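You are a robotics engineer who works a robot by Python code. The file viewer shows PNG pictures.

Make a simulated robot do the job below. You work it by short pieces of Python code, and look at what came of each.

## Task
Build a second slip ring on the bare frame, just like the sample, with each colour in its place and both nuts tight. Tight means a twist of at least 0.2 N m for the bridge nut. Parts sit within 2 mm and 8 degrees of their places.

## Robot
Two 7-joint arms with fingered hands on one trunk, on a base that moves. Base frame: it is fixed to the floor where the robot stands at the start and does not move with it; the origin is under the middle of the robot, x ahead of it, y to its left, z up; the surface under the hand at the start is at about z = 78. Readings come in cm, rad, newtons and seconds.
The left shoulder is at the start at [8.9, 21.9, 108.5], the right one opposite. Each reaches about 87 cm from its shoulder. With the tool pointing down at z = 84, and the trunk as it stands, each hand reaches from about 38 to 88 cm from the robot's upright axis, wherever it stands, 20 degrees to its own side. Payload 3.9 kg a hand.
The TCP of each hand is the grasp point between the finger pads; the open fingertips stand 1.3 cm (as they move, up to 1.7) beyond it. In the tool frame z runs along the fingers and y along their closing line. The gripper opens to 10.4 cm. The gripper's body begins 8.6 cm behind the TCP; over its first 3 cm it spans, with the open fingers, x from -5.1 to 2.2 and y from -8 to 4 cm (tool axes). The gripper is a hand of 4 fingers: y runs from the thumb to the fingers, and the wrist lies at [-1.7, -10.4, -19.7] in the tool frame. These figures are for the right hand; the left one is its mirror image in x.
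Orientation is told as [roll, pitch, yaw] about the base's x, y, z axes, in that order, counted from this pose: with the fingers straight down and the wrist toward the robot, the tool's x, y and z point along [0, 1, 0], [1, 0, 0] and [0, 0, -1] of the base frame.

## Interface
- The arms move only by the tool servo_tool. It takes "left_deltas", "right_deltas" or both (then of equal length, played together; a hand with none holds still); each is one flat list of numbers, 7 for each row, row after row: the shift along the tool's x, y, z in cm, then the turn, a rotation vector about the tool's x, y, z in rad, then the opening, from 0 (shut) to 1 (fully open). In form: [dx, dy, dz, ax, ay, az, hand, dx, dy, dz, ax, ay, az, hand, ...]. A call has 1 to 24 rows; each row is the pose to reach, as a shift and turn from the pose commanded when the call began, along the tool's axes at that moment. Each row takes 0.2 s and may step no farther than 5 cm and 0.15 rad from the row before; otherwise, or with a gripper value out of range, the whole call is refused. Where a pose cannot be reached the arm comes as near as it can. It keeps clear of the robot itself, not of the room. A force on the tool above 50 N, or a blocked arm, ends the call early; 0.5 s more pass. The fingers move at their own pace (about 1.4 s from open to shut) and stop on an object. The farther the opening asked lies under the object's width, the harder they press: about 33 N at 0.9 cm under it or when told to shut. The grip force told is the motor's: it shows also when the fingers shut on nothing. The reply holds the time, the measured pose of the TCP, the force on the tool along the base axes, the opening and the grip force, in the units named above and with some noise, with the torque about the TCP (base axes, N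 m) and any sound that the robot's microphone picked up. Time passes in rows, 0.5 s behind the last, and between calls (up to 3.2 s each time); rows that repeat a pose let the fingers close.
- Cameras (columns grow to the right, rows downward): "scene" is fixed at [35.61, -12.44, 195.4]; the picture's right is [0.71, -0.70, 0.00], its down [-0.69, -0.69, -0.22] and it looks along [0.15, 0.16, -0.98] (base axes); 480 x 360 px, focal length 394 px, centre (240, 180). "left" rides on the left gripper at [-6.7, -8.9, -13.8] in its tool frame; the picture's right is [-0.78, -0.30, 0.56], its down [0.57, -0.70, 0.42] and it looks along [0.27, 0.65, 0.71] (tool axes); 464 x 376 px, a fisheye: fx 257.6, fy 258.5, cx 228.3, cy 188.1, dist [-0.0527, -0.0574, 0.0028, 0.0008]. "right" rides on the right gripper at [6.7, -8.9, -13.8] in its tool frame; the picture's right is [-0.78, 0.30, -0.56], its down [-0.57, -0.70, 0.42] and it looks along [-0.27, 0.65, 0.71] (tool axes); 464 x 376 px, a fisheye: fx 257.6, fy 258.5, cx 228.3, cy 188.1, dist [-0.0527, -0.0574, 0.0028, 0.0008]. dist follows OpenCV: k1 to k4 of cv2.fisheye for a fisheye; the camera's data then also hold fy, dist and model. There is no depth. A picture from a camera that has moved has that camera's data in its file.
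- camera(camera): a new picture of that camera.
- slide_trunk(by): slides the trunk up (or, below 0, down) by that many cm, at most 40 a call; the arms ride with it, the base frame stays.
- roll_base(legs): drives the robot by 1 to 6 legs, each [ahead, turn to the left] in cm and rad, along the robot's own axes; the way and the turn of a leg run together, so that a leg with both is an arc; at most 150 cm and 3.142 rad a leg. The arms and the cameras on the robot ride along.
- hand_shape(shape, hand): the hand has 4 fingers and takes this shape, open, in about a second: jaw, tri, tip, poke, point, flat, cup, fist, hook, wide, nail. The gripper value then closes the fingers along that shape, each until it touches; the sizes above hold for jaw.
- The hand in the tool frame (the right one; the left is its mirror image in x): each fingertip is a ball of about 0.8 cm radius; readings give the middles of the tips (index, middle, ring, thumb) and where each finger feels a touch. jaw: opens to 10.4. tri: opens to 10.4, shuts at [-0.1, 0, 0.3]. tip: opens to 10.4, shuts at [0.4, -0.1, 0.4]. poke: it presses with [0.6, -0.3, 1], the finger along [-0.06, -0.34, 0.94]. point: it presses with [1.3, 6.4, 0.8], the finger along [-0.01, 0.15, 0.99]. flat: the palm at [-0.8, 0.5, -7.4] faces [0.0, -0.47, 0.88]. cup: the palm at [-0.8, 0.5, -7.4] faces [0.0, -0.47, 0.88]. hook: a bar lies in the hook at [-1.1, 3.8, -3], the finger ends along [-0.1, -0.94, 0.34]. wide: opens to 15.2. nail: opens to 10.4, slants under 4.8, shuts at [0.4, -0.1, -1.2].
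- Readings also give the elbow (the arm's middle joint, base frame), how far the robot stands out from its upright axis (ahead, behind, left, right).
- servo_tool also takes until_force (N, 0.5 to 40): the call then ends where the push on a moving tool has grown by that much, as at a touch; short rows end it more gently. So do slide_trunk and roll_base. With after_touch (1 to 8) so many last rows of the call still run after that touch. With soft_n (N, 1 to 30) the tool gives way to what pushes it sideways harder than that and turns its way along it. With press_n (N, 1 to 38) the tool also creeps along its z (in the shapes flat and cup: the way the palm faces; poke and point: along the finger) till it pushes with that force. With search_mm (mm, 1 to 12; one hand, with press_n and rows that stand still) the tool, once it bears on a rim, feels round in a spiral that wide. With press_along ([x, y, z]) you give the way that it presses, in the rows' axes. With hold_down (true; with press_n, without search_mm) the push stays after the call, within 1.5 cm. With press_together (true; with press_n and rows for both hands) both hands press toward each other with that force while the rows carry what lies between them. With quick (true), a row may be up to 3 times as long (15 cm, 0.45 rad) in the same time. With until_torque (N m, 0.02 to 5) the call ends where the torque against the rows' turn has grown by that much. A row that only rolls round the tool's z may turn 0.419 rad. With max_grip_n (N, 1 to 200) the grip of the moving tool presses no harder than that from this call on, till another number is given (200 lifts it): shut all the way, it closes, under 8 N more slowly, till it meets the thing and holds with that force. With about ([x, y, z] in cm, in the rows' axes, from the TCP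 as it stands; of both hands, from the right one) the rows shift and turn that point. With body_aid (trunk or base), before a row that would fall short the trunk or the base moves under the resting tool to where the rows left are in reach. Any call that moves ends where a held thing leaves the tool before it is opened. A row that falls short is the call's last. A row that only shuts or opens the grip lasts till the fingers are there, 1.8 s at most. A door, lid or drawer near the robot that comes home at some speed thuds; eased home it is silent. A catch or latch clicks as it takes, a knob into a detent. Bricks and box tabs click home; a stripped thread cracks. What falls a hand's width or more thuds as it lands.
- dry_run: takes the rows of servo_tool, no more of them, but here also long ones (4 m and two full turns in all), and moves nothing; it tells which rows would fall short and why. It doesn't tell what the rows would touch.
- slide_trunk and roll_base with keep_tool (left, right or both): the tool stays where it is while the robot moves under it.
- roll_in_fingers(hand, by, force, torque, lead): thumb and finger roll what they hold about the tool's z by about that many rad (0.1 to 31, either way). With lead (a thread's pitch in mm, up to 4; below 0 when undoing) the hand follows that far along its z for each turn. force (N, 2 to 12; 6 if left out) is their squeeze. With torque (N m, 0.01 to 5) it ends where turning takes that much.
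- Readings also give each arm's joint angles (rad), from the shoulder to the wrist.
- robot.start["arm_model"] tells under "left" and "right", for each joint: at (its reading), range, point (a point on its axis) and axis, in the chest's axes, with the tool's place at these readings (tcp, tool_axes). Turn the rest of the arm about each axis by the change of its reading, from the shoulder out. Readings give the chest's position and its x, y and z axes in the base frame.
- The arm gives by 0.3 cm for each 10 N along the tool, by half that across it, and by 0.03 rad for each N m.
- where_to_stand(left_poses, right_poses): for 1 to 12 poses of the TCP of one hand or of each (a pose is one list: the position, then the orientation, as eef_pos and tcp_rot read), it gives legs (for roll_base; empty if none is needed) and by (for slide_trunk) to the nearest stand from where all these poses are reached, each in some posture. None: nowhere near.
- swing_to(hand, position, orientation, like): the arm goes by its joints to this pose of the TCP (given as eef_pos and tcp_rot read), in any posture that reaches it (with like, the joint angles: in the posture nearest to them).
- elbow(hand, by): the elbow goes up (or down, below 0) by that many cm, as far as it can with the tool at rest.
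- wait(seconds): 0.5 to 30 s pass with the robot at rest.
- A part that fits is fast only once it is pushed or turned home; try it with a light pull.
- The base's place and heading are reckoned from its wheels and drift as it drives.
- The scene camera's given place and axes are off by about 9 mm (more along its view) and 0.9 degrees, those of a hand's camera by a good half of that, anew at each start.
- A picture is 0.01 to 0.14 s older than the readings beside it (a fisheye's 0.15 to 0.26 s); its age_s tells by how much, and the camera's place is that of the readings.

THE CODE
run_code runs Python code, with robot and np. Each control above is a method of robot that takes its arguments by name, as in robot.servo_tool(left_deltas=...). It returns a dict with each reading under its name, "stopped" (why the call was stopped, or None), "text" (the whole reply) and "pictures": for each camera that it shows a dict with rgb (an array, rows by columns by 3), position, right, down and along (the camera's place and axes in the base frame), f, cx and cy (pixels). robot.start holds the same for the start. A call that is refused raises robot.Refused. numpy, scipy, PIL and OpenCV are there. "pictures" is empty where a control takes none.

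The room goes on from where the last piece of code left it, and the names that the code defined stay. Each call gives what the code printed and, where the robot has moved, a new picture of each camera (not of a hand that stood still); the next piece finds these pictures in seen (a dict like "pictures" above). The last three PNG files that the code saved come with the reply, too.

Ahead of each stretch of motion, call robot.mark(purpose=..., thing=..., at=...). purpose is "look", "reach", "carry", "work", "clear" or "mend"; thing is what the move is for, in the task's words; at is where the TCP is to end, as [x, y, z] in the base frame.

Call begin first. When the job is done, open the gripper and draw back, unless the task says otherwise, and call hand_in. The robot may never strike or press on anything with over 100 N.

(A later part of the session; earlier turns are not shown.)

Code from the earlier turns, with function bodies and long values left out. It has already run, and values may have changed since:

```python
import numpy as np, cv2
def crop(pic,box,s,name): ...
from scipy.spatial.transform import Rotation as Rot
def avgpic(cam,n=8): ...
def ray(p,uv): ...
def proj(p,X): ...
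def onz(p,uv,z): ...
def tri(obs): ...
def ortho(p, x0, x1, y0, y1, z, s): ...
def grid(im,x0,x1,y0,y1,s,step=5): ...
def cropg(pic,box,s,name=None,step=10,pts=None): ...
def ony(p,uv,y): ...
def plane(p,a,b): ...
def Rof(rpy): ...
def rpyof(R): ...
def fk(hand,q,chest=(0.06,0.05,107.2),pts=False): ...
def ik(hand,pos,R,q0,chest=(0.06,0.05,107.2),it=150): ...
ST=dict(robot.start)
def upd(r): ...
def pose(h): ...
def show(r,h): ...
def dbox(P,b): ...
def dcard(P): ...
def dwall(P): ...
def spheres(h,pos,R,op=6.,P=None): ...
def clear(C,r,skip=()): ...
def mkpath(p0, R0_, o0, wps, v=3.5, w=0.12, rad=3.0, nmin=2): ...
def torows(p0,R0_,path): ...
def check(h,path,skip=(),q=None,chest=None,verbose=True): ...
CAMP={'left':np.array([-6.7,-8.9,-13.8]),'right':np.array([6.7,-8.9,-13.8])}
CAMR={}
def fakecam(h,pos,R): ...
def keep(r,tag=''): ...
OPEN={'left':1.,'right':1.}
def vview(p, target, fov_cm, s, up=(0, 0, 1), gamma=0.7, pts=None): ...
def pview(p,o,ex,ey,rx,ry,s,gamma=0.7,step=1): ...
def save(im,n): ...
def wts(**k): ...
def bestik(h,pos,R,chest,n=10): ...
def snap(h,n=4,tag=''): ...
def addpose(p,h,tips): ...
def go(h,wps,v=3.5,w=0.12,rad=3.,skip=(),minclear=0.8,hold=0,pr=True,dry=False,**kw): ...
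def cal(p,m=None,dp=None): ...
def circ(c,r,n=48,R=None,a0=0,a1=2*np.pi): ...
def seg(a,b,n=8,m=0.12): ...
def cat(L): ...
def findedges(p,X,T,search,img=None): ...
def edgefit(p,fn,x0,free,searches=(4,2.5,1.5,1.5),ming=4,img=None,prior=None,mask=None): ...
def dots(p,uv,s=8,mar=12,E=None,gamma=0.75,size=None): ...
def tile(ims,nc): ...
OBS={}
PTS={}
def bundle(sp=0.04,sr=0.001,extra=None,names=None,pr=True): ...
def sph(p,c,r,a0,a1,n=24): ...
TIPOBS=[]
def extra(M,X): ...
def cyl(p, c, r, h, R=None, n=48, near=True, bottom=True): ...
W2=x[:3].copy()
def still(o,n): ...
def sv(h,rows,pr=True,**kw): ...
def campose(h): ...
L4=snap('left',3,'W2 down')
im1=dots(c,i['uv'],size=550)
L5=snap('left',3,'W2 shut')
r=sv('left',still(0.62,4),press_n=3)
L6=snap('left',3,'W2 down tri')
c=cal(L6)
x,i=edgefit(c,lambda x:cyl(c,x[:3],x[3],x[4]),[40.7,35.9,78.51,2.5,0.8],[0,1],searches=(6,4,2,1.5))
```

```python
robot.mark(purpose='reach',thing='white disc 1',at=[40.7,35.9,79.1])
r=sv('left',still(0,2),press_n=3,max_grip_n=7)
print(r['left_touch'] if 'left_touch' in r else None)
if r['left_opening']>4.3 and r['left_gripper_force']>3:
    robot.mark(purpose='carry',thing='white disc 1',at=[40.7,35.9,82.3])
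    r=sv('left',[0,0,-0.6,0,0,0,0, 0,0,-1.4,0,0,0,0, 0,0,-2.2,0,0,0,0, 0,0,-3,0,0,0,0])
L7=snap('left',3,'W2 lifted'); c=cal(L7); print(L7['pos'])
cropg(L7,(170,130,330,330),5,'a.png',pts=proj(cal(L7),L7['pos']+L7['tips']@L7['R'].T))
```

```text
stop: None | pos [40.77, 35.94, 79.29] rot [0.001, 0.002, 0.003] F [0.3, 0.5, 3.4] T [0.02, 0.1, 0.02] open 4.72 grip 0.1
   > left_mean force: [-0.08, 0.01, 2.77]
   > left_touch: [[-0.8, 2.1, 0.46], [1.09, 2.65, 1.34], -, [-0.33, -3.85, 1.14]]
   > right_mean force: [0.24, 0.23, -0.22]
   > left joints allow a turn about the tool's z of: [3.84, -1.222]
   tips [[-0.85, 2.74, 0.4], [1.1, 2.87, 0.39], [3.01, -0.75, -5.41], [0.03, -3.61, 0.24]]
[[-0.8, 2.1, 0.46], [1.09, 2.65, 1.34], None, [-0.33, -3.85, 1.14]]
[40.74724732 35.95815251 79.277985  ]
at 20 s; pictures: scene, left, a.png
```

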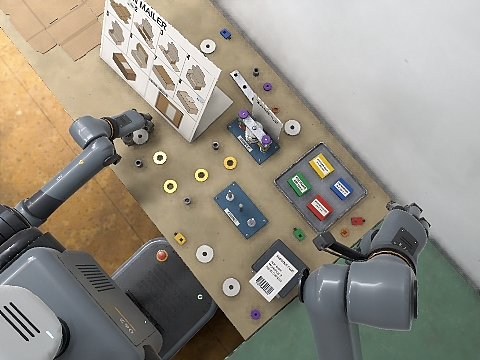

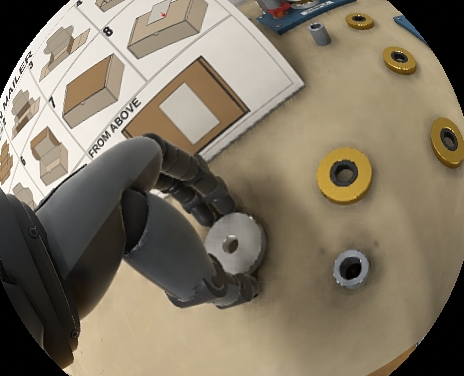

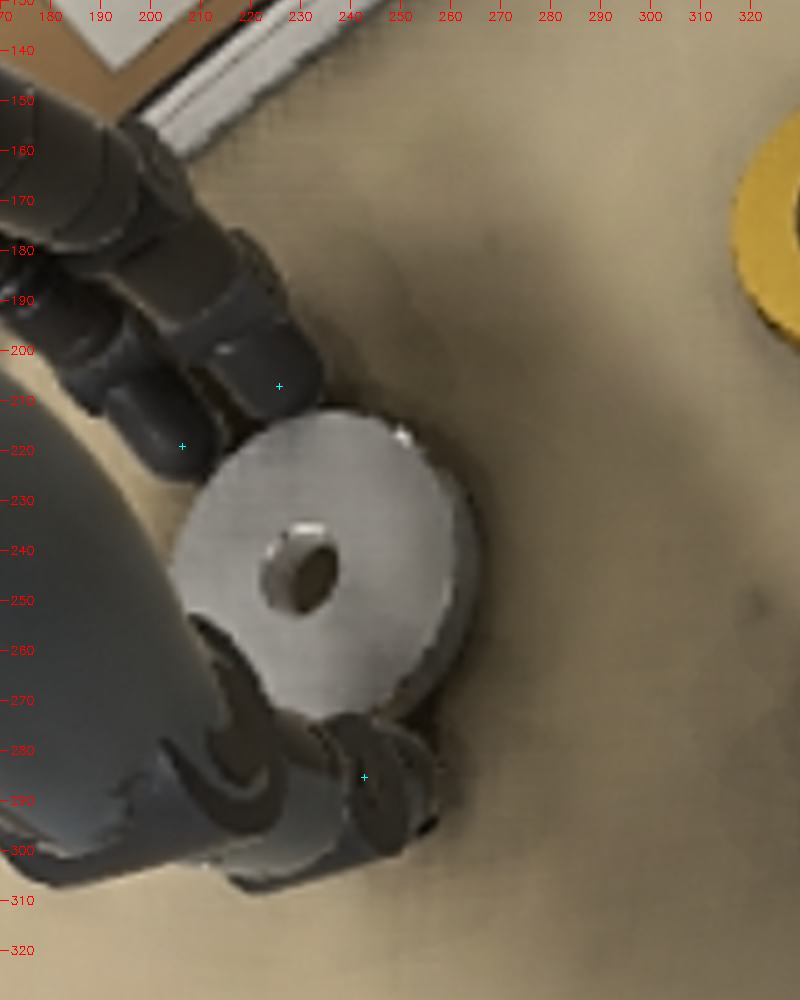

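```python
robot.mark(purpose='carry',thing='white disc 1',at=[40.7,35.9,82.3])
r=sv('left',[0,0,-0.5,0,0,0,0, 0,0,-1.3,0,0,0,0, 0,0,-2.1,0,0,0,0, 0,0,-3,0,0,0,0])
L8=snap('left',3,'W2 lifted'); c=cal(L8); print(L8['pos'])
cropg(L8,(170,130,330,330),5,'a.png',pts=proj(cal(L8),L8['pos']+L8['tips']@L8['R'].T))
```

```text
stop: None | pos [40.74, 35.78, 82.07] rot [0.001, 0.0, 0.003] F [-0.2, -0.5, 0.5] T [0.02, 0.0, -0.03] open 2.96 grip 0.1
   > left joints allow a turn about the tool's z of: [3.84, -1.571]
   tips [[-0.81, 1.81, 0.27], [1.02, 1.82, 0.32], [2.97, -0.68, -6.1], [-0.02, -2.24, 0.19]]
[40.7256931  35.93816693 82.00698627]
at 22 s; pictures: scene, left, a.png
```

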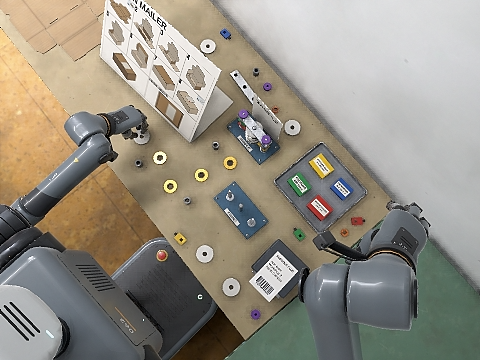

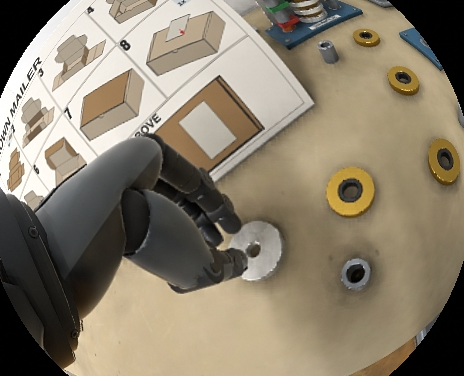

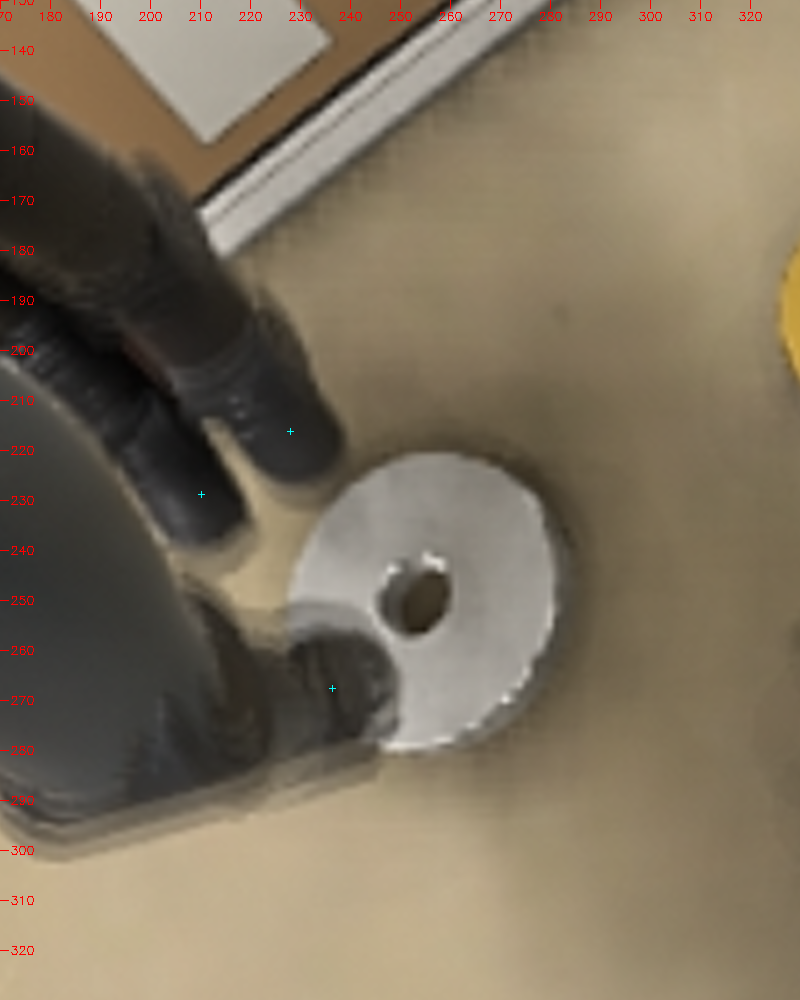

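```python
print(ST['time'])
x,i=edgefit(c,lambda x:cyl(c,x[:3],x[3],x[4]),[40.7,35.9,78.51,2.5,0.8],[0,1],searches=(6,4,2,1.5)); print(x.round(2),i['rms'],i['inl'],'tool',(L8['R'].T@(x[:3]-L8['pos'])).round(2))
d=L8['R'].T@(x[:3]-L8['pos'])
robot.mark(purpose='mend',thing='white disc 1',at=[40.7,35.9,79.2])
dx,dy=d[0]-0.05,d[1]+0.15
r=sv('left',[dx/2,dy/2,0.3,0,0,0,0.58, dx,dy,0.7,0,0,0,0.58, dx,dy,1.1,0,0,0,0.58, dx,dy,1.5,0,0,0,0.58, dx,dy,2.0,0,0,0,0.58, dx,dy,2.5,0,0,0,0.58])
r=sv('left',still(0.58,4),press_n=3)
r=sv('left',still(0,8),press_n=3,max_grip_n=9); print(r['time'])
L9=snap('left',3,'W2 shut'); c=cal(L9); print(L9['pos'])
cropg(L9,(170,130,330,330),5,'a.png',pts=proj(cal(L9),L9['pos']+L9['tips']@L9['R'].T))
```

```text
21.5
[40.7  35.57 78.51  2.5   0.8 ] 0.33566354608783533 0.6944444444444444 tool [-0.38 -0.04  3.5 ]
stop: None | pos [40.87, 35.4, 79.7] rot [0.001, 0.0, 0.003] F [0.8, -0.1, 0.6] T [-0.01, -0.02, -0.04] open 6.13 grip 0.1
   > left joints allow a turn about the tool's z of: [3.84, -1.222]
   tips [[-0.91, 3.76, 0.36], [1.06, 3.81, 0.43], [3.08, -0.74, -5.44], [-0.1, -3.9, 0.36]]
stop: None | pos [40.88, 35.43, 79.22] rot [0.001, -0.002, 0.003] F [0.2, 0.8, 1.4] T [0.03, -0.06, -0.01] open 6.12 grip 0.2
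   > left_mean force: [0.11, 0.03, 0.48]
   > left_touch: [-, [1.06, 3.69, 1.26], -, -]
   > right_mean force: [0.34, 0.02, -0.03]
   > left joints allow a turn about the tool's z of: [3.84, -1.222]
   tips [[-0.91, 3.76, 0.36], [1.06, 3.81, 0.43], [3.08, -0.74, -5.44], [-0.1, -3.9, 0.36]]
stop: None | pos [40.83, 35.41, 79.24] rot [0.001, 0.0, 0.003] F [-0.1, -1.5, 3.9] T [0.0, -0.06, -0.03] open 4.02 grip 9.5
   > left_mean force: [0.23, -0.13, 2.95]
   > left_touch: [[-0.86, 2.17, 0.56], [0.85, 2.11, 0.44], -, [0.01, -2.68, 0.52]]
   > right_mean force: [-0.02, -0.02, -0.03]
   > left joints allow a turn about the tool's z of: [3.84, -1.222]
   tips [[-0.89, 2.61, 0.39], [1.04, 2.58, 0.43], [3.06, -0.64, -5.94], [0.02, -3.32, 0.28]]
27.1
[40.83440991 35.33887706 79.32984673]
at 27 s; pictures: scene, left, a.png
```

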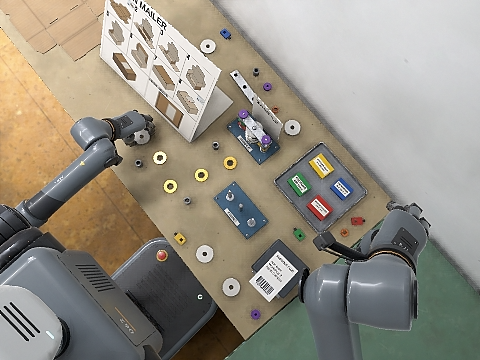

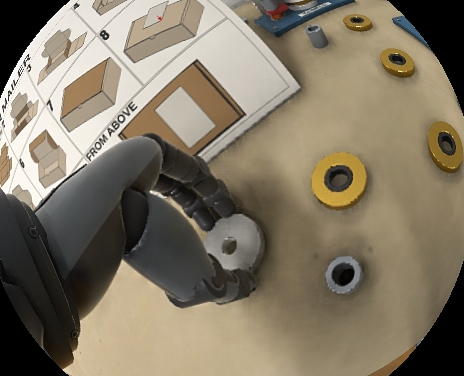

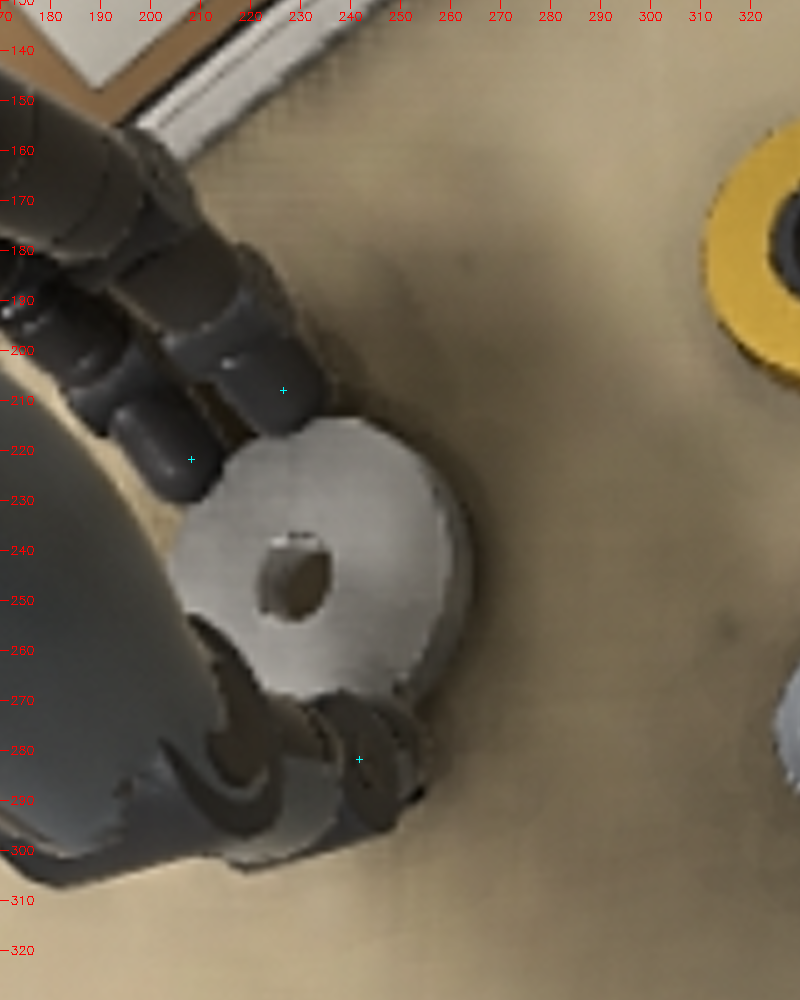

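```python
robot.mark(purpose='carry',thing='white disc 1',at=[40.8,35.4,82.3])
r=sv('left',[0,0,-0.4,0,0,0,0, 0,0,-1.1,0,0,0,0, 0,0,-1.9,0,0,0,0, 0,0,-2.7,0,0,0,0])
L10=snap('left',3,'W2 lifted'); c=cal(L10); print(L10['pos'])
cropg(L10,(170,130,330,330),5,'a.png',pts=proj(cal(L10),L10['pos']+L10['tips']@L10['R'].T))
```

```text
stop: None | pos [40.82, 35.5, 81.8] rot [0.001, 0.0, 0.003] F [-0.3, 0.8, 0.3] T [0.0, 0.04, 0.03] open 3.18 grip 8.9
   > left_touch: [[-0.59, 1.66, 0.51], [0.88, 1.63, 0.46], -, [0.54, -3.04, 1.25]]
   > left joints allow a turn about the tool's z of: [3.84, -1.571]
   tips [[-0.83, 2.19, 0.31], [1.12, 2.13, 0.31], [3.02, -0.44, -6.39], [0.0, -2.85, 0.34]]
[40.84385158 35.34509131 81.81094073]
at 28 s; pictures: scene, left, a.png
```

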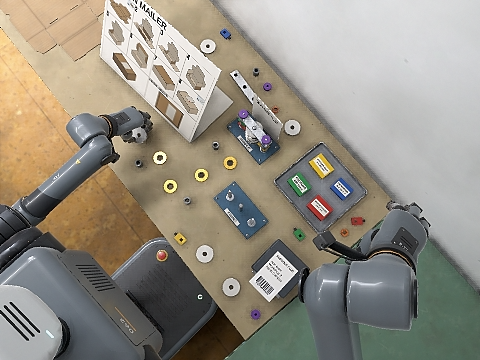

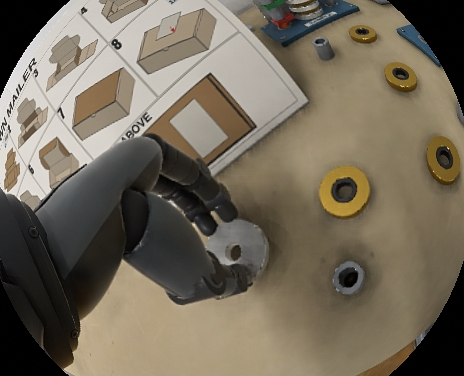

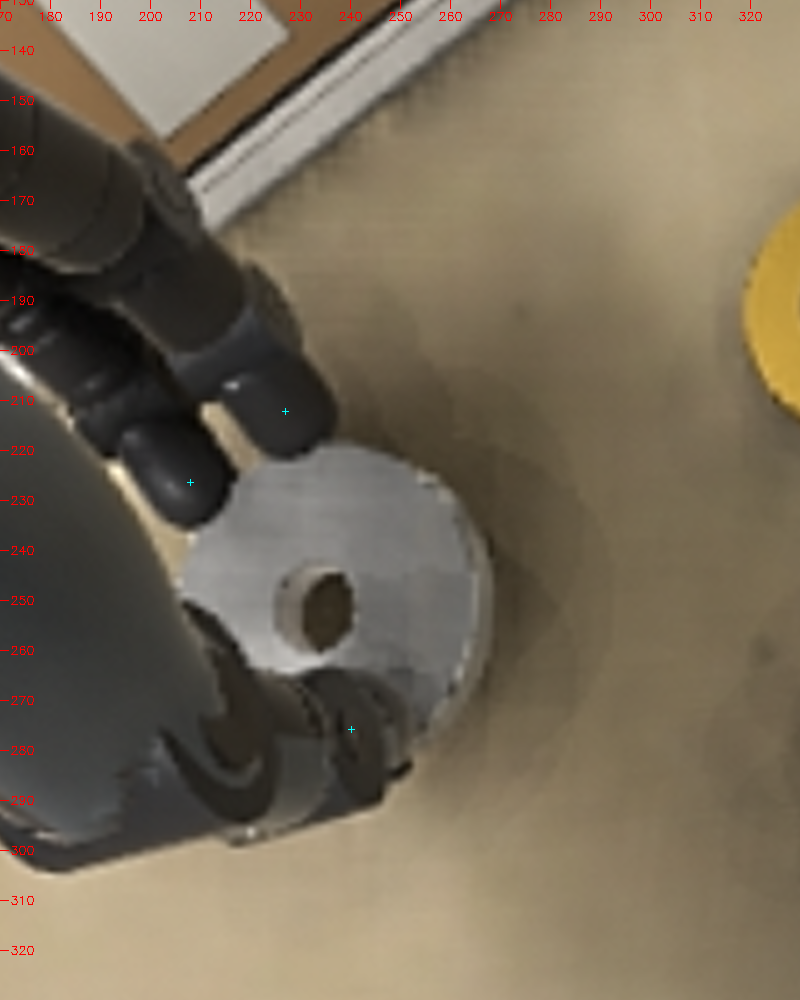

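```python
robot.mark(purpose='mend',thing='white disc 1',at=[40.8,35.4,79.6])
r=sv('left',[0,0,0.8,0,0,0,0, 0,0,1.5,0,0,0,0, 0,0,1.9,0,0,0,0, 0,0,2.1,0,0,0,0],until_force=2)
r=sv('left',[0,0,0,0,0,0,0.55, 0,0,-1.2,0,0,0,0.6])
r=upd(robot.hand_shape(shape='nail',hand='left')); OPEN['left']=1.
r=sv('left',[0,0,0,0,0,0,0.55]*2,max_grip_n=9)
L11=snap('left',3,'W2'); c=cal(L11); print(L11['pos'])
x,i=edgefit(c,lambda x:cyl(c,x[:3],x[3],x[4]),[40.3,35.4,78.51,2.5,0.8],[0,1],searches=(8,5,3,2,1.5)); print(x.round(2),i['rms'],i['inl'],'tool',(L11['R'].T@(x[:3]-L11['pos'])).round(2))
cropg(L11,(170,130,330,330),5,'a.png',pts=np.r_[proj(cal(L11),L11['pos']+L11['tips']@L11['R'].T),i['uv'][::3]])
```

```text
stop: stopped in row 4 (left hand): the force on the tool changed by as much as was asked; the commanded pose now lies on the row's line, as far along as the tool got | pos [40.86, 35.57, 79.87] rot [0.001, 0.002, 0.003] F [0.0, 1.1, 1.3] T [0.03, -0.01, -0.04] open 3.15 grip 8.9
   > left_touch: [[-0.59, 1.62, 0.51], [0.84, 1.58, 0.55], -, [0.45, -2.9, 1.2]]
   > left joints allow a turn about the tool's z of: [3.84, -1.222]
   > stopped in row 4 (left hand): the force on the tool changed by as much as was asked; the commanded pose now lies on the row's line, as far along as the tool got
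   tips [[-0.83, 2.19, 0.31], [1.12, 2.13, 0.31], [3.02, -0.44, -6.39], [0.0, -2.85, 0.34]]
stop: None | pos [40.93, 35.45, 80.9] rot [0.001, 0.0, 0.003] F [0.5, -0.5, 0.6] T [0.02, 0.01, 0.01] open 6.49 grip 0.0
   > left joints allow a turn about the tool's z of: [3.84, -1.396]
   tips [[-0.98, 3.88, 0.36], [1.05, 3.9, 0.47], [3.01, -0.67, -5.44], [-0.02, -4.17, 0.3]]
stop: None | pos [40.94, 35.46, 80.89] rot [0.001, 0.0, 0.003] F [1.0, -0.6, -0.7] T [0.05, 0.0, -0.05] open 5.86 grip 0.1
   > left_mean force: [-0.05, -0.18, 0.1]
   > right_mean force: [-0.08, 0.08, -0.11]
   > left joints allow a turn about the tool's z of: [3.84, -1.396]
   tips [[-1.02, 3.2, -0.63], [1.04, -0.39, -4.65], [3.01, -0.67, -5.44], [-0.01, -3.64, -0.36]]
[40.89599613 35.35605958 80.80790813]
[40.22 35.32 78.51  2.5   0.8 ] 0.3497168579070689 0.3472222222222222 tool [-0.03 -0.68  2.3 ]
at 35 s; pictures: scene, left, a.png
```

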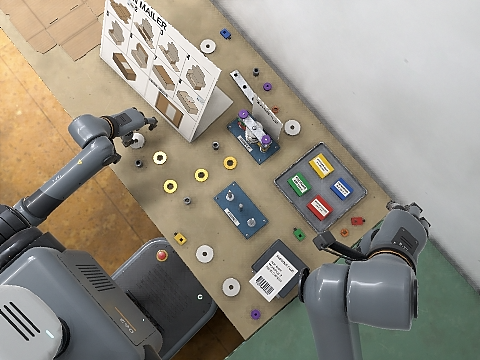

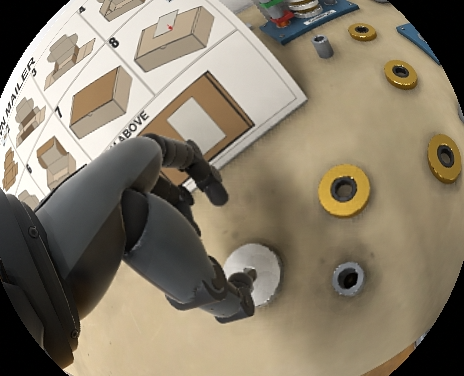

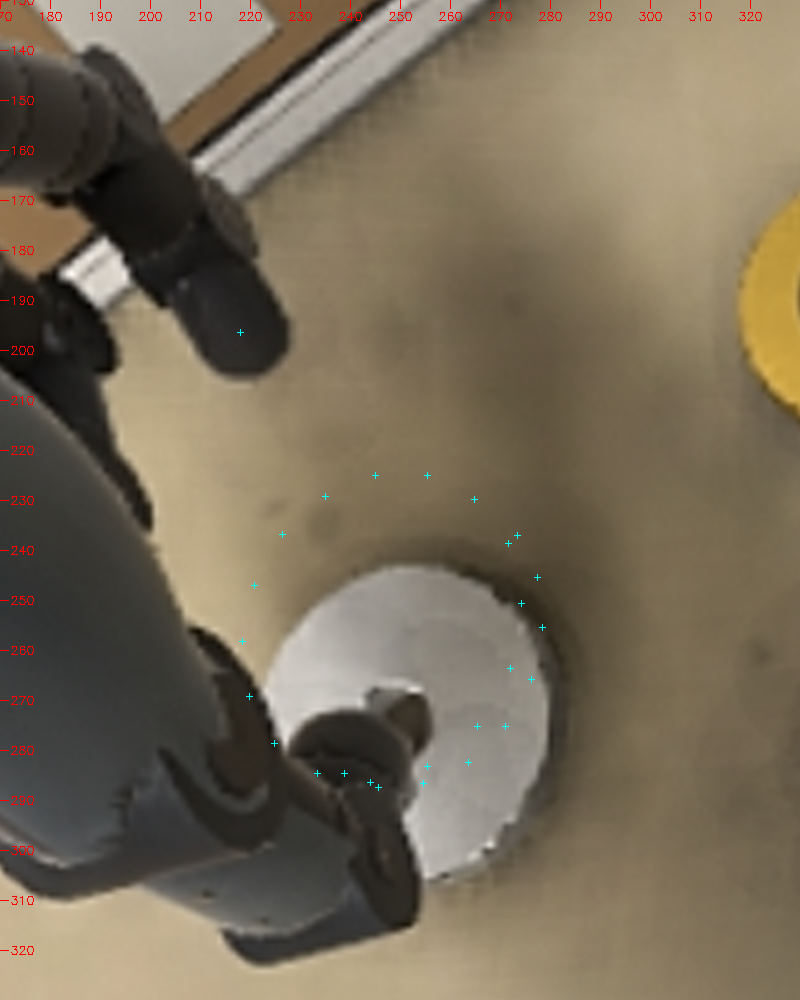

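```python
X=onz(c,(249.5,274),78.51)[0]
x,i=edgefit(c,lambda x:cyl(c,x[:3],x[3],x[4]),[*X,2.5,0.8],[0,1],searches=(3,2,1.5)); d=L11['R'].T@(x[:3]-L11['pos']); print(x.round(2),i['rms'],i['inl'],'tool',d.round(2))
dx,dy=d[0]+0.5,d[1]+0.22
robot.mark(purpose='mend',thing='white disc 1',at=[float(x[0]+0.2),float(x[1]+0.5),78.5])
r=sv('left',[dx/2,dy/2,0.2,0,0,0,0.55, dx,dy,0.5,0,0,0,0.55, dx,dy,0.9,0,0,0,0.55])
L12=snap('left',3,'W2'); c=cal(L12); print(L12['pos'])
x,i=edgefit(c,lambda x:cyl(c,x[:3],x[3],x[4]),x,[0,1],searches=(3,2,1.5)); d=L12['R'].T@(x[:3]-L12['pos']); print(x.round(2),i['rms'],i['inl'],'tool',d.round(2))
cropg(L12,(170,130,330,330),5,'a.png',pts=np.r_[proj(cal(L12),L12['pos']+L12['tips']@L12['R'].T),i['uv'][::3]])
```

```text
[38.58 35.61 78.51  2.5   0.8 ] 0.40189709052654804 0.6805555555555556 tool [ 0.26 -2.32  2.29]
stop: None | pos [38.77, 36.13, 80.12] rot [0.001, 0.0, 0.003] F [-0.1, -0.3, 0.1] T [-0.01, -0.01, -0.03] open 5.76 grip 0.1
   > left joints allow a turn about the tool's z of: [3.84, -1.047]
   tips [[-0.98, 3.47, -0.45], [1.14, -0.28, -4.58], [3.01, -0.67, -5.44], [-0.09, -3.75, -0.62]]
[38.80780088 36.05297231 80.0066329 ]
[38.6  35.53 78.51  2.5   0.8 ] 0.38704560146050393 0.7222222222222222 tool [-0.52 -0.21  1.5 ]
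at 36 s; pictures: scene, left, a.png
```

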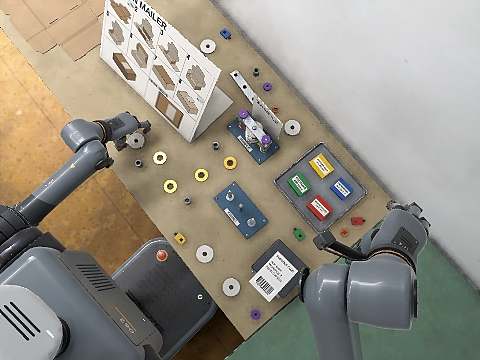

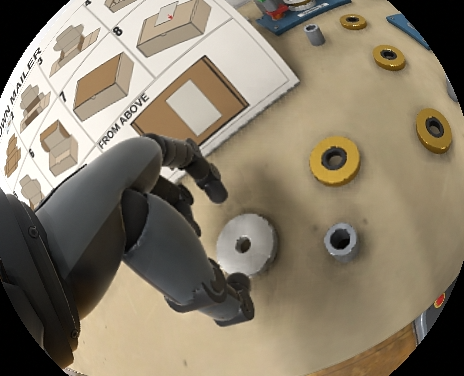

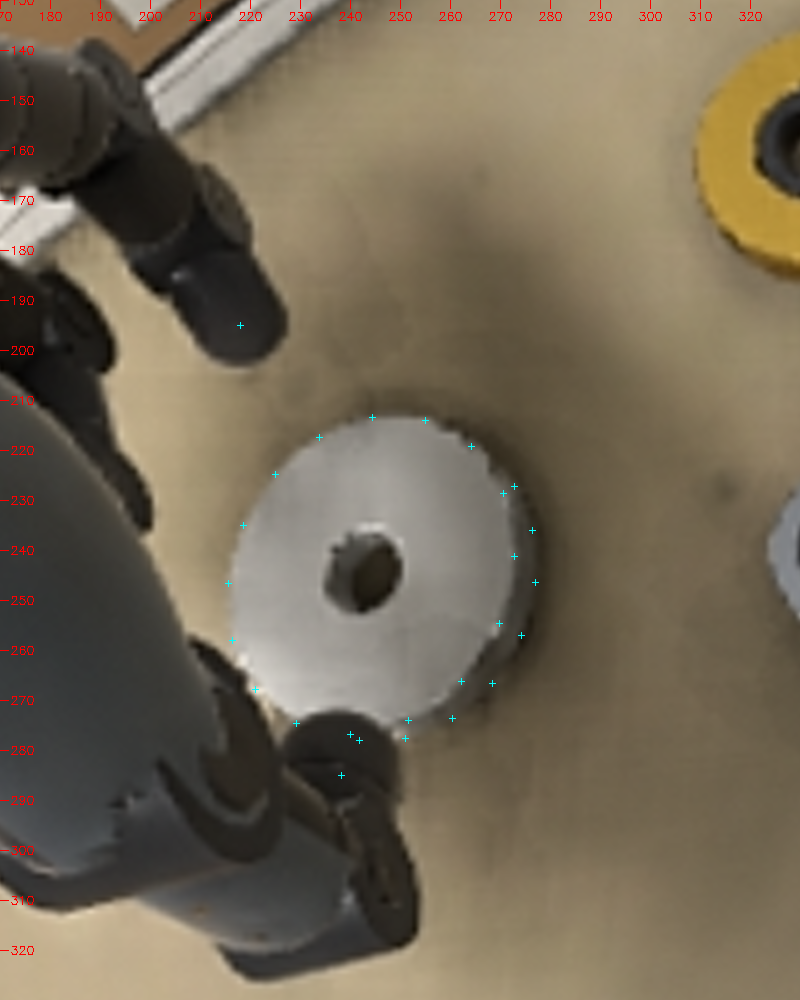

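```python
c9=cal(L9); x9,i=edgefit(c9,lambda x:cyl(c9,x[:3],x[3],x[4]),[40.6,35.3,78.51,2.5,0.8],[0,1],searches=(5,3,2,1.5)); print('L9 tool',(L9['R'].T@(x9[:3]-L9['pos'])).round(2),i['inl'])
r=sv('left',still(0.55,8),press_n=4)
L13=snap('left',3,'W2'); c=cal(L13); print(L13['pos'])
x,i=edgefit(c,lambda x:cyl(c,x[:3],x[3],x[4]),x,[0,1],searches=(3,2,1.5)); d=L13['R'].T@(x[:3]-L13['pos']); print(x.round(2),i['rms'],i['inl'],'tool',d.round(2))
cropg(L13,(170,130,330,330),5,'a.png',pts=np.r_[proj(cal(L13),L13['pos']+L13['tips']@L13['R'].T),i['uv'][::3]])
```

```text
L9 tool [ 0.21 -0.04  0.82] 0.5416666666666666
stop: None | pos [38.66, 36.11, 78.65] rot [0.001, 0.0, 0.003] F [0.3, -0.6, -0.3] T [-0.02, 0.03, 0.01] open 5.76 grip 0.1
   > left_mean force: [0.02, 0.19, -0.05]
   > right_mean force: [0.0, -0.06, -0.06]
   > left joints allow a turn about the tool's z of: [3.84, -1.047]
   tips [[-0.98, 3.47, -0.45], [1.14, -0.28, -4.58], [3.01, -0.67, -5.44], [-0.09, -3.75, -0.62]]
[38.7013117  36.19368061 78.73508193]
[38.6  35.69 78.51  2.5   0.8 ] 0.3356573884433624 0.875 tool [-0.51 -0.1   0.22]
at 38 s; pictures: scene, left, a.png
```

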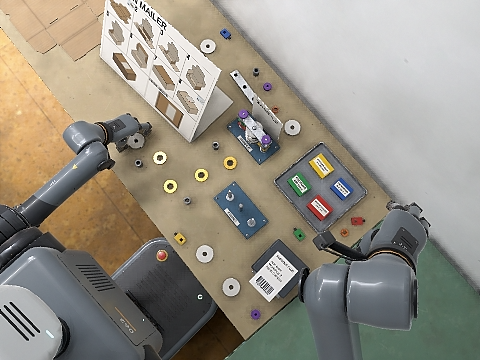

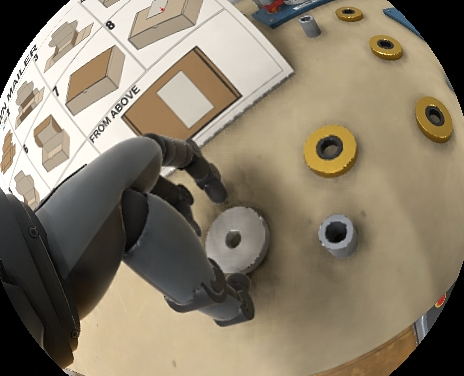

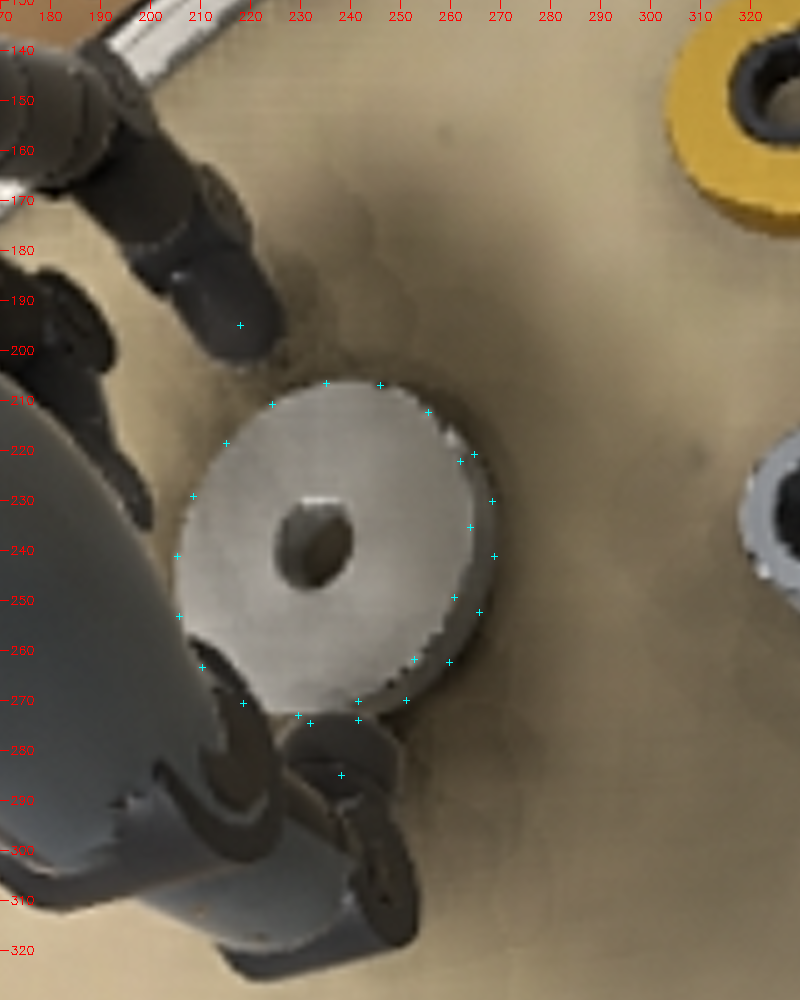

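```python
r=sv('left',[0,-0.08,0.1,0,0,0,0.55]*6,press_n=6)
```

```text
stop: None | pos [38.69, 36.18, 78.27] rot [0.001, -0.002, 0.003] F [-0.8, 0.3, 6.9] T [-0.07, 0.05, 0.01] open 5.69 grip 0.0
   > left_mean force: [-0.47, 0.65, 5.15]
   > left_touch: [[-1.39, 3.33, 0.38], -, -, [-0.43, -3.61, 0.27]]
   > right_mean force: [-0.21, 0.01, -0.19]
   > left joints allow a turn about the tool's z of: [3.84, -0.873]
   tips [[-1.02, 3.4, -0.63], [1.14, -0.28, -4.58], [3.01, -0.67, -5.44], [-0.09, -3.75, -0.62]]
at 39 s; pictures: scene, left
```

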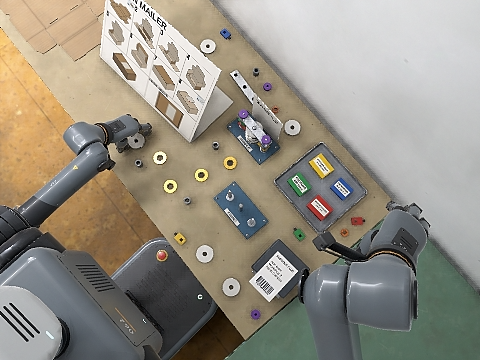

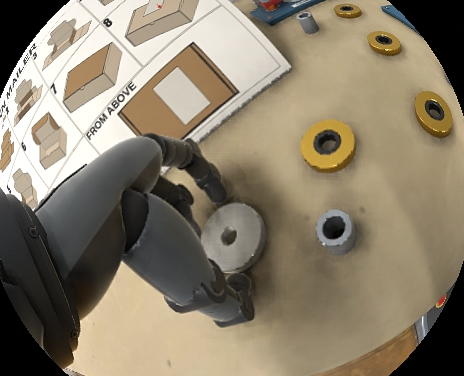

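```python
rows=[]
for z in (0.12,0.24,0.35,0.35,0.35,0.35,0.35): rows+=[0,0,z,0,0,0,0]
r=sv('left',rows,max_grip_n=6)
L14=snap('left',3,'W2'); c=cal(L14); print(L14['pos'])
cropg(L14,(170,130,330,330),5,'a.png',pts=proj(cal(L14),L14['pos']+L14['tips']@L14['R'].T))
```

```text
stop: None | pos [38.8, 36.07, 77.76] rot [0.001, 0.002, 0.003] F [0.5, -0.9, 2.6] T [0.01, 0.05, 0.01] open 4.43 grip 5.9
   > left_mean force: [0.12, 0.03, 1.56]
   > left_touch: [[-1.02, 2.41, -1.08], -, -, [0.02, -2.53, -1.02]]
   > right_mean force: [-0.19, -0.08, 0.07]
   > left joints allow a turn about the tool's z of: [3.84, -0.873]
   tips [[-0.99, 2.91, -1.21], [1.1, -0.28, -5.52], [3.01, -0.63, -6.28], [0.02, -3.07, -1.41]]
[38.66568622 36.13949433 77.65336043]
at 41 s; pictures: scene, left, a.png
```

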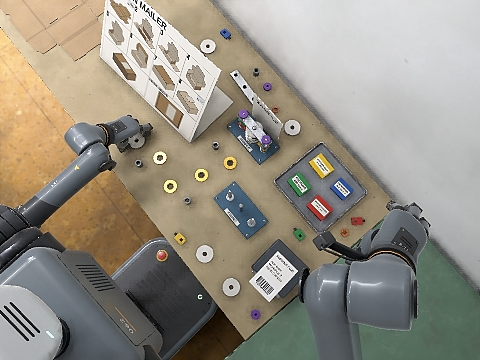

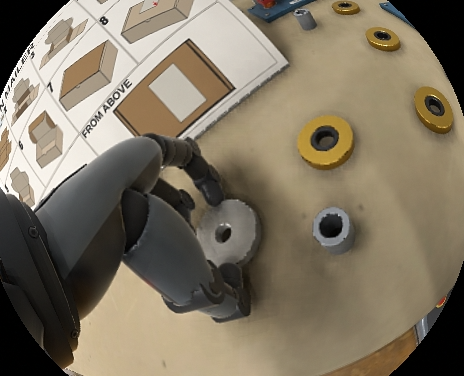

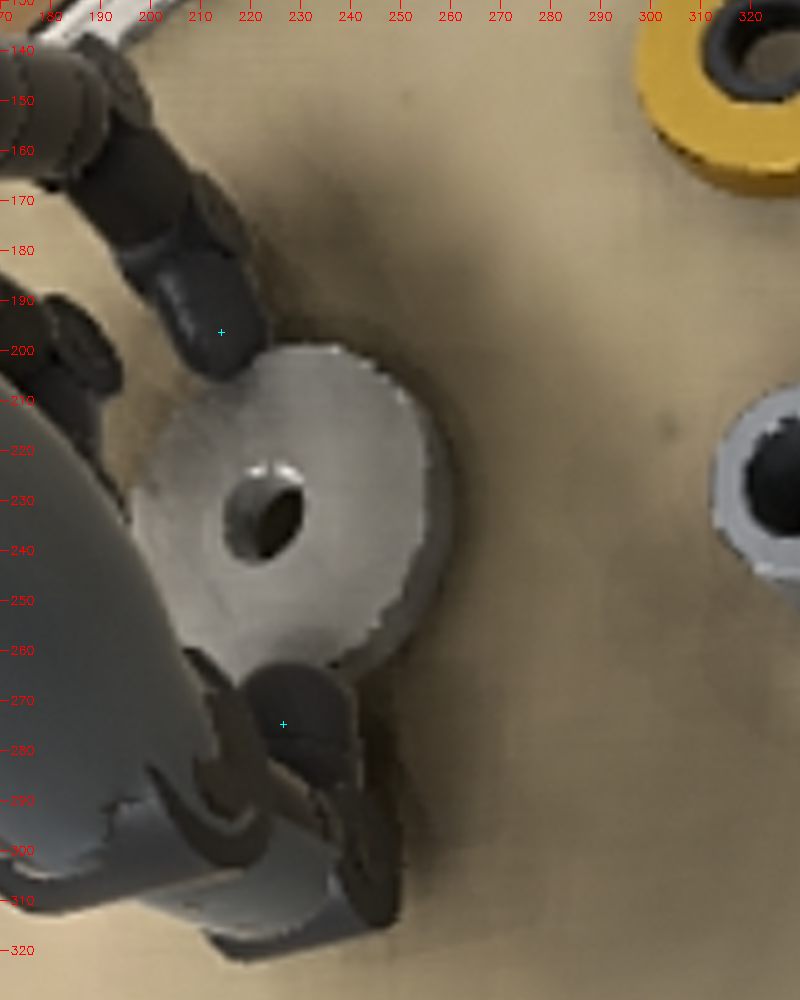

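```python
robot.mark(purpose='carry',thing='white disc 1',at=[38.7,36.1,80.5])
r=sv('left',[0,0,-0.4,0,0,0,0, 0,0,-1.1,0,0,0,0, 0,0,-1.9,0,0,0,0, 0,0,-2.7,0,0,0,0])
L15=snap('left',3,'W2 lifted'); c=cal(L15); print(L15['pos'])
cropg(L15,(170,130,330,330),5,'a.png',pts=proj(cal(L15),L15['pos']+L15['tips']@L15['R'].T))
```

```text
stop: None | pos [38.62, 36.21, 80.39] rot [0.001, 0.0, 0.003] F [0.3, 0.4, 0.6] T [0.01, -0.01, 0.04] open 4.34 grip 6.3
   > left_touch: [[-0.93, 2.27, -1.13], -, -, [0.17, -2.57, -0.48]]
   > left joints allow a turn about the tool's z of: [3.84, -1.222]
   tips [[-0.99, 2.75, -1.25], [1.08, -0.17, -5.83], [2.98, -0.5, -6.4], [0.02, -3.07, -1.41]]
[38.52125846 36.19561983 80.33933646]
at 42 s; pictures: scene, left, a.png
```

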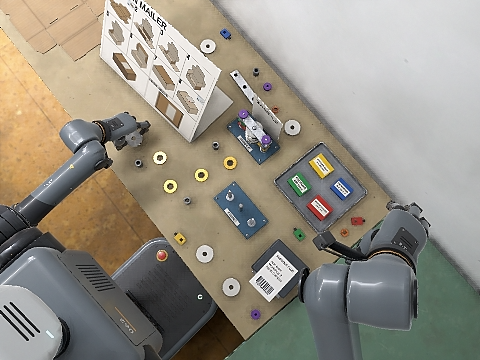

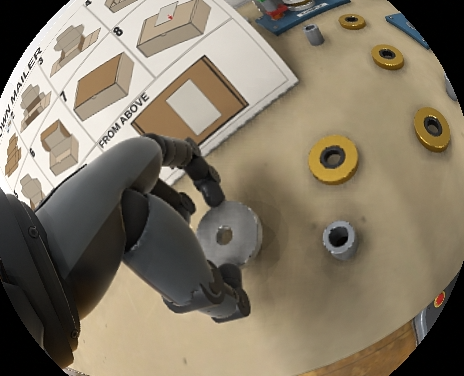

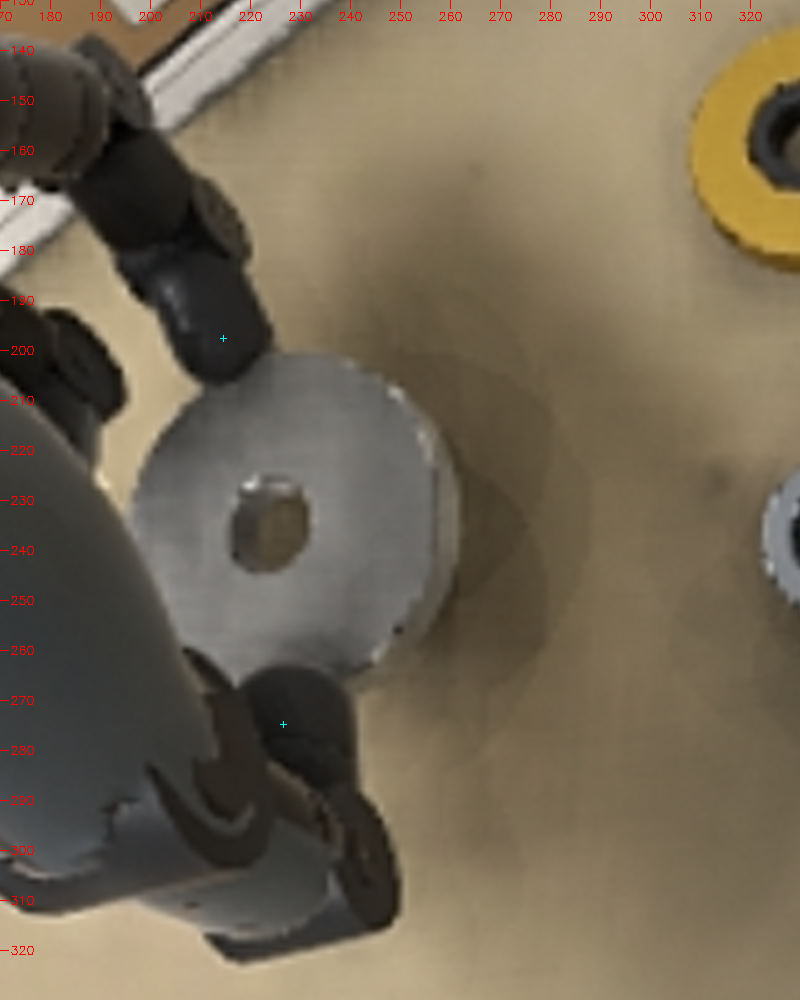

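```python
def addrings(p,names=('B1','B2','B3','B4')):
    c=cal(p)
    for n in names:
        if any(q is p for q,_ in OBS[n]): continue
        uv=proj(c,PTS[n])[0]
        if not(12<uv[0]<452 and 10<uv[1]<366) or np.hypot(uv[0]-228,uv[1]-188)>238: continue
        x,i=edgefit(c,lambda x:circ(x[:3],x[3]),[*PTS[n],1.0],[0,1],searches=(3,2,1.5,1.2))
        if i['inl']>0.85 and i['rms']<0.35: OBS[n].append((p,proj(c,x[:3])[0]))
for p in (L4,L6,L8,L9,L10,L11,L12,L13,L14,L15): addrings(p)
uv9=proj(c9,x9[:3])[0]
def extra(M,X):
    e=[(proj(cal(p,M[p['cam']]),p['pos']+p['R']@p['tips'][0])[0]-uv)/4.0 for p,uv in TIPOBS]
    e.append((proj(cal(L9,M['left']),L9['pos']+L9['R']@np.array([0,-0.19,0.5]))[0]-uv9)/1.0)
    e.append([(X['B4'][2]-78.77)/0.05])
    return np.concatenate(e)
bundle(sp=0.06,sr=0.001,extra=extra)
def tcam(p):
    q=dict(p); q['pos']=np.zeros(3); q['R']=np.eye(3); return cal(q)
def fmask(p,rt=0.85):
    c=tcam(p); m=np.zeros(p['rgb'].shape[:2],np.uint8); s=1 if p['cam']=='right' else -1
    ti=p['tips']
    def ball(X,r):
        uv=proj(c,X)[0]; cv2.circle(m,(int(round(uv[0])),int(round(uv[1]))),int(round(r*257.6/np.linalg.norm(X-c['position']))),1,-1)
    for t in np.linspace(0,1,6):
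        ball(ti[0]+t*np.array([0,1.6,-1.6]),rt)
        ball(ti[3]+t*np.array([0,-1.5,-1.1]),rt+0.15)
        ball(ti[3]+np.array([0,-1.4,-2.2])*(1-t)+t*np.array([-0.6*s,-1.2,-5.5]),1.25+0.45*t)
    return m>0
UPR=np.diag([1.,-1,-1])
def tiltR(a,b,yaw=0): return Rot.from_rotvec([a,b,0]).as_matrix()@UPR@Rot.from_rotvec([0,0,yaw]).as_matrix()
def discmodel(c,r=2.5,h=0.8,rh=0.66):
    def fn(x):
        R=tiltR(x[3],x[4]); L=[cyl(c,x[:3],r,h,R,64)]
        if rh: L.append(circ(x[:3],rh,16,R))
        return cat(L)
    return fn
ims=[]
for p in (L14,L15):
    c=tcam(p); m=fmask(p)
    x,i=edgefit(c,discmodel(c),[-0.45,-0.1,-1.05,0,0],[0,1,2,3,4],mask=m,prior=[1,1,0.1,0.2,0.2]); print(x.round(3),i['rms'],i['inl'])
    q=dict(c); q['rgb']=c['rgb'].copy(); q['rgb'][m,1]=np.clip(q['rgb'][m,1].astype(int)+15,0,255)
    ims.append(dots(q,i['uv'],size=600,mar=20,E=i['E']))
save(tile(ims,2),'a.png')
```

```text
cost 63.9 n 116
L [-0.3789 -0.0904 -0.7347 -0.0062  0.0097  0.0088] [0.0967 0.0784 0.0679 0.0015 0.0029 0.002 ]
R [-0.  0.  0. -0. -0.  0.] [0.35  0.35  0.35  0.006 0.006 0.006]
dpose max [0.1174 0.1039 0.125  0.0007 0.0006 0.0007]
B1 [54.36 10.22 78.72] [0.12 0.09 0.05] [(0.0, -0.3), (0.3, 1.1), (0.1, 0.7), (-0.3, -0.3), (-0.2, -0.4), (0.5, 0.7)]
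B2 [45.44 13.57 78.72] [0.11 0.09 0.06] [(0.0, 1.4), (-0.1, 0.7), (-0.0, -0.2), (-0.2, -0.5), (0.2, 0.2), (0.5, 0.7)]
B3 [36.36 17.57 78.71] [0.09 0.09 0.06] [(-0.2, 1.4), (-0.4, 0.5), (0.2, 0.7), (-0.1, -0.9), (0.1, 0.2), (0.1, 0.4)]
B4 [40.09 26.37 78.73] [0.08 0.09 0.05] [(-0.2, -0.4), (-0.7, -1.5), (-1.0, 0.8)]
sNR [61.34  4.35 79.05] [0.17 0.11 0.11] [(0.3, 0.3), (-0.0, 0.2), (-0.4, -0.4), (-0.9, -0.9)]
sNL [62.64 18.47 79.02] [0.13 0.11 0.09] [(0.0, 0.8), (0.2, -0.3), (-0.5, -0.3), (-0.7, -0.5)]
fFL [50.55  4.42 78.91] [0.15 0.1  0.13] [(0.1, 0.3), (0.0, 0.2), (-0.3, -0.7), (-1.0, -1.0)]
fNL [43.88  5.01 78.92] [0.15 0.11 0.14] [(-0.1, 0.6), (-0.3, -0.8), (-0.6, -0.9)]
G1 [54.84 17.02 80.32] [0.11 0.1  0.08] [(0.0, 0.7), (0.0, -0.2), (-0.3, -0.7), (-0.9, -0.6)]
cardc [50.04 23.37 78.44] [0.12 0.1  0.11] [(0.5, 0.2), (-0.7, -0.6), (-0.9, -1.0)]
nutL [65.83 16.18 88.25] [0.16 0.12 0.14] [(-0.3, 0.7), (-0.1, -0.6)]
nutR [65.    6.08 88.27] [0.16 0.12 0.14] [(-0.2, 0.7), (-0.2, -0.6)]
br1 [76.06 29.88 78.75] [0.19 0.17 0.15] [(-0.3, 0.7), (0.2, -0.0), (-0.1, -0.6)]
br2 [75.25 24.91 78.75] [0.18 0.15 0.14] [(-0.1, 0.5), (0.1, -0.1), (-0.2, -0.4)]
br3 [74.49 20.04 78.63] [0.23 0.15 0.22] [(-0.2, 0.5), (-0.1, -0.5)]
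colL [47.03  2.62 78.99] [0.16 0.13 0.2 ] [(0.1, 0.5), (-0.3, -0.6)]
signTR [69.64  4.7  94.12] [0.21 0.14 0.12] [(0.5, 0.0), (-0.5, 0.4), (-0.1, -0.4)]
[-0.532  0.079 -0.986  0.001  0.006] 0.3597279324046118 0.5625
[-0.504 -0.068 -0.87  -0.101 -0.03 ] 0.32462098152784896 0.5803571428571429
at 42 s; pictures: a.png
```

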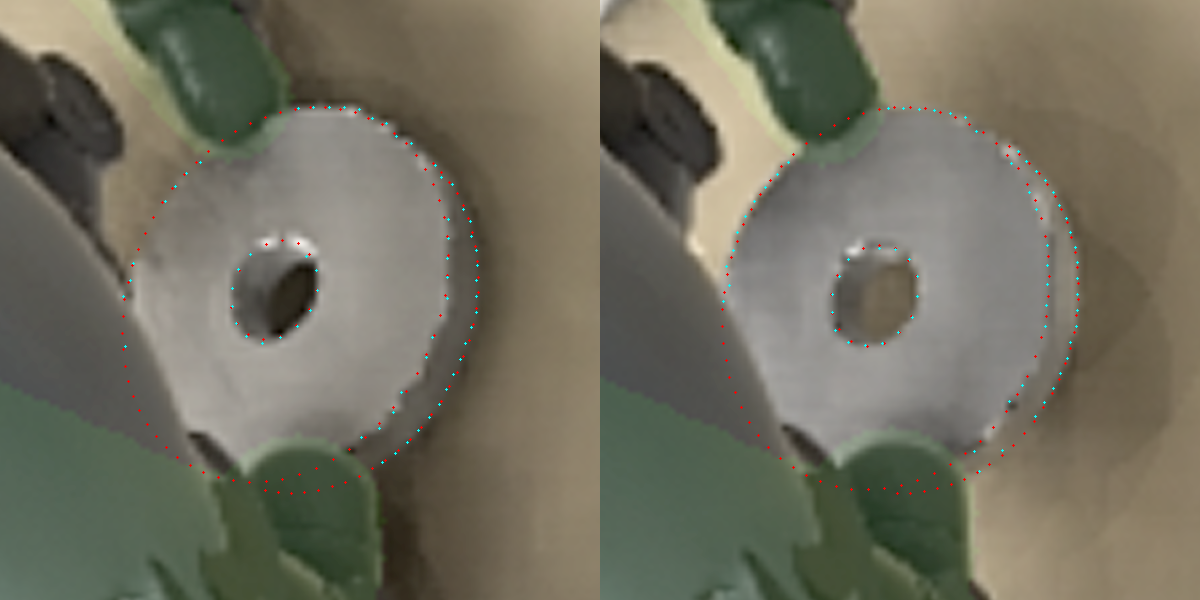

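```python
HELD=x.copy()
FR=np.array([46.6,-2.36,78.8,-0.088])
def Rz(a): return Rot.from_rotvec([0,0,a]).as_matrix()
def fpt(v,F=None):
    F=FR if F is None else F; return np.array(v,float)@Rz(F[3]).T+F[:3]
def handfor(held,target,yaw,comp=1.0):
    # hand pose that levels the held part and puts the centre of its top face at target
    R=Rof([0,0,yaw])@Rot.from_rotvec([-held[3]*comp,-held[4]*comp,0]).as_matrix()
    return np.array(target)-R@held[:3],R
p1,R1=handfor(HELD,fpt([0,0,14.0]),-0.35,0.8); print(p1,rpyof(R1))
robot.mark(purpose='carry',thing='white disc 1',at=[float(v) for v in p1-[0,0,8.5]])
r=go('left',[([40.5,31,86],Rof([0,0,-0.05]),0),([45,10,93.5],Rof([0,0,-0.27]),0),(p1,R1,0)],v=3.2)
print(r['left_touch'],r['left_joint angles'])
L16=snap('left',4,'frame hover'); c=cal(L16); print(L16['pos'])
pts=fpt([[0,0,0],[0,0,8.35],[0,5,0],[0,5,9.45],[0,-5,0],[0,-5,9.45],[3.35,7.2,0.1],[-3.35,7.2,0.1],[3.35,-7.2,0.1],[-3.35,-7.2,0.1]])
cropg(L16,(190,160,400,350),6,'a.png',pts=proj(c,pts))
```

```text
[46.77759144 -1.86631994 91.93994974] [ 0.02376851  0.08092882 -0.34903765]
n 15 ikerr 0.00 {'frame': 3.0} q [ 0.32  0.12 -0.76  2.07  0.01 -1.72  0.53]
stop: None | pos [46.68, -1.8, 92.0] rot [0.026, 0.08, -0.353] F [-0.2, 0.1, 0.1] T [0.0, 0.0, 0.0] open 4.26 grip 6.1
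   > left_touch: [[-0.99, 2.31, -0.92], -, -, [0.11, -2.56, -0.55]]
   > left joints allow a turn about the tool's z of: [4.189, -0.698]
[[-0.99, 2.31, -0.92], None, None, [0.11, -2.56, -0.55]] [0.379, 0.22, -0.801, 2.101, 0.093, -1.714, 0.632]
[46.65621918 -1.84298787 92.05383249]
at 46 s; pictures: scene, left, a.png
```

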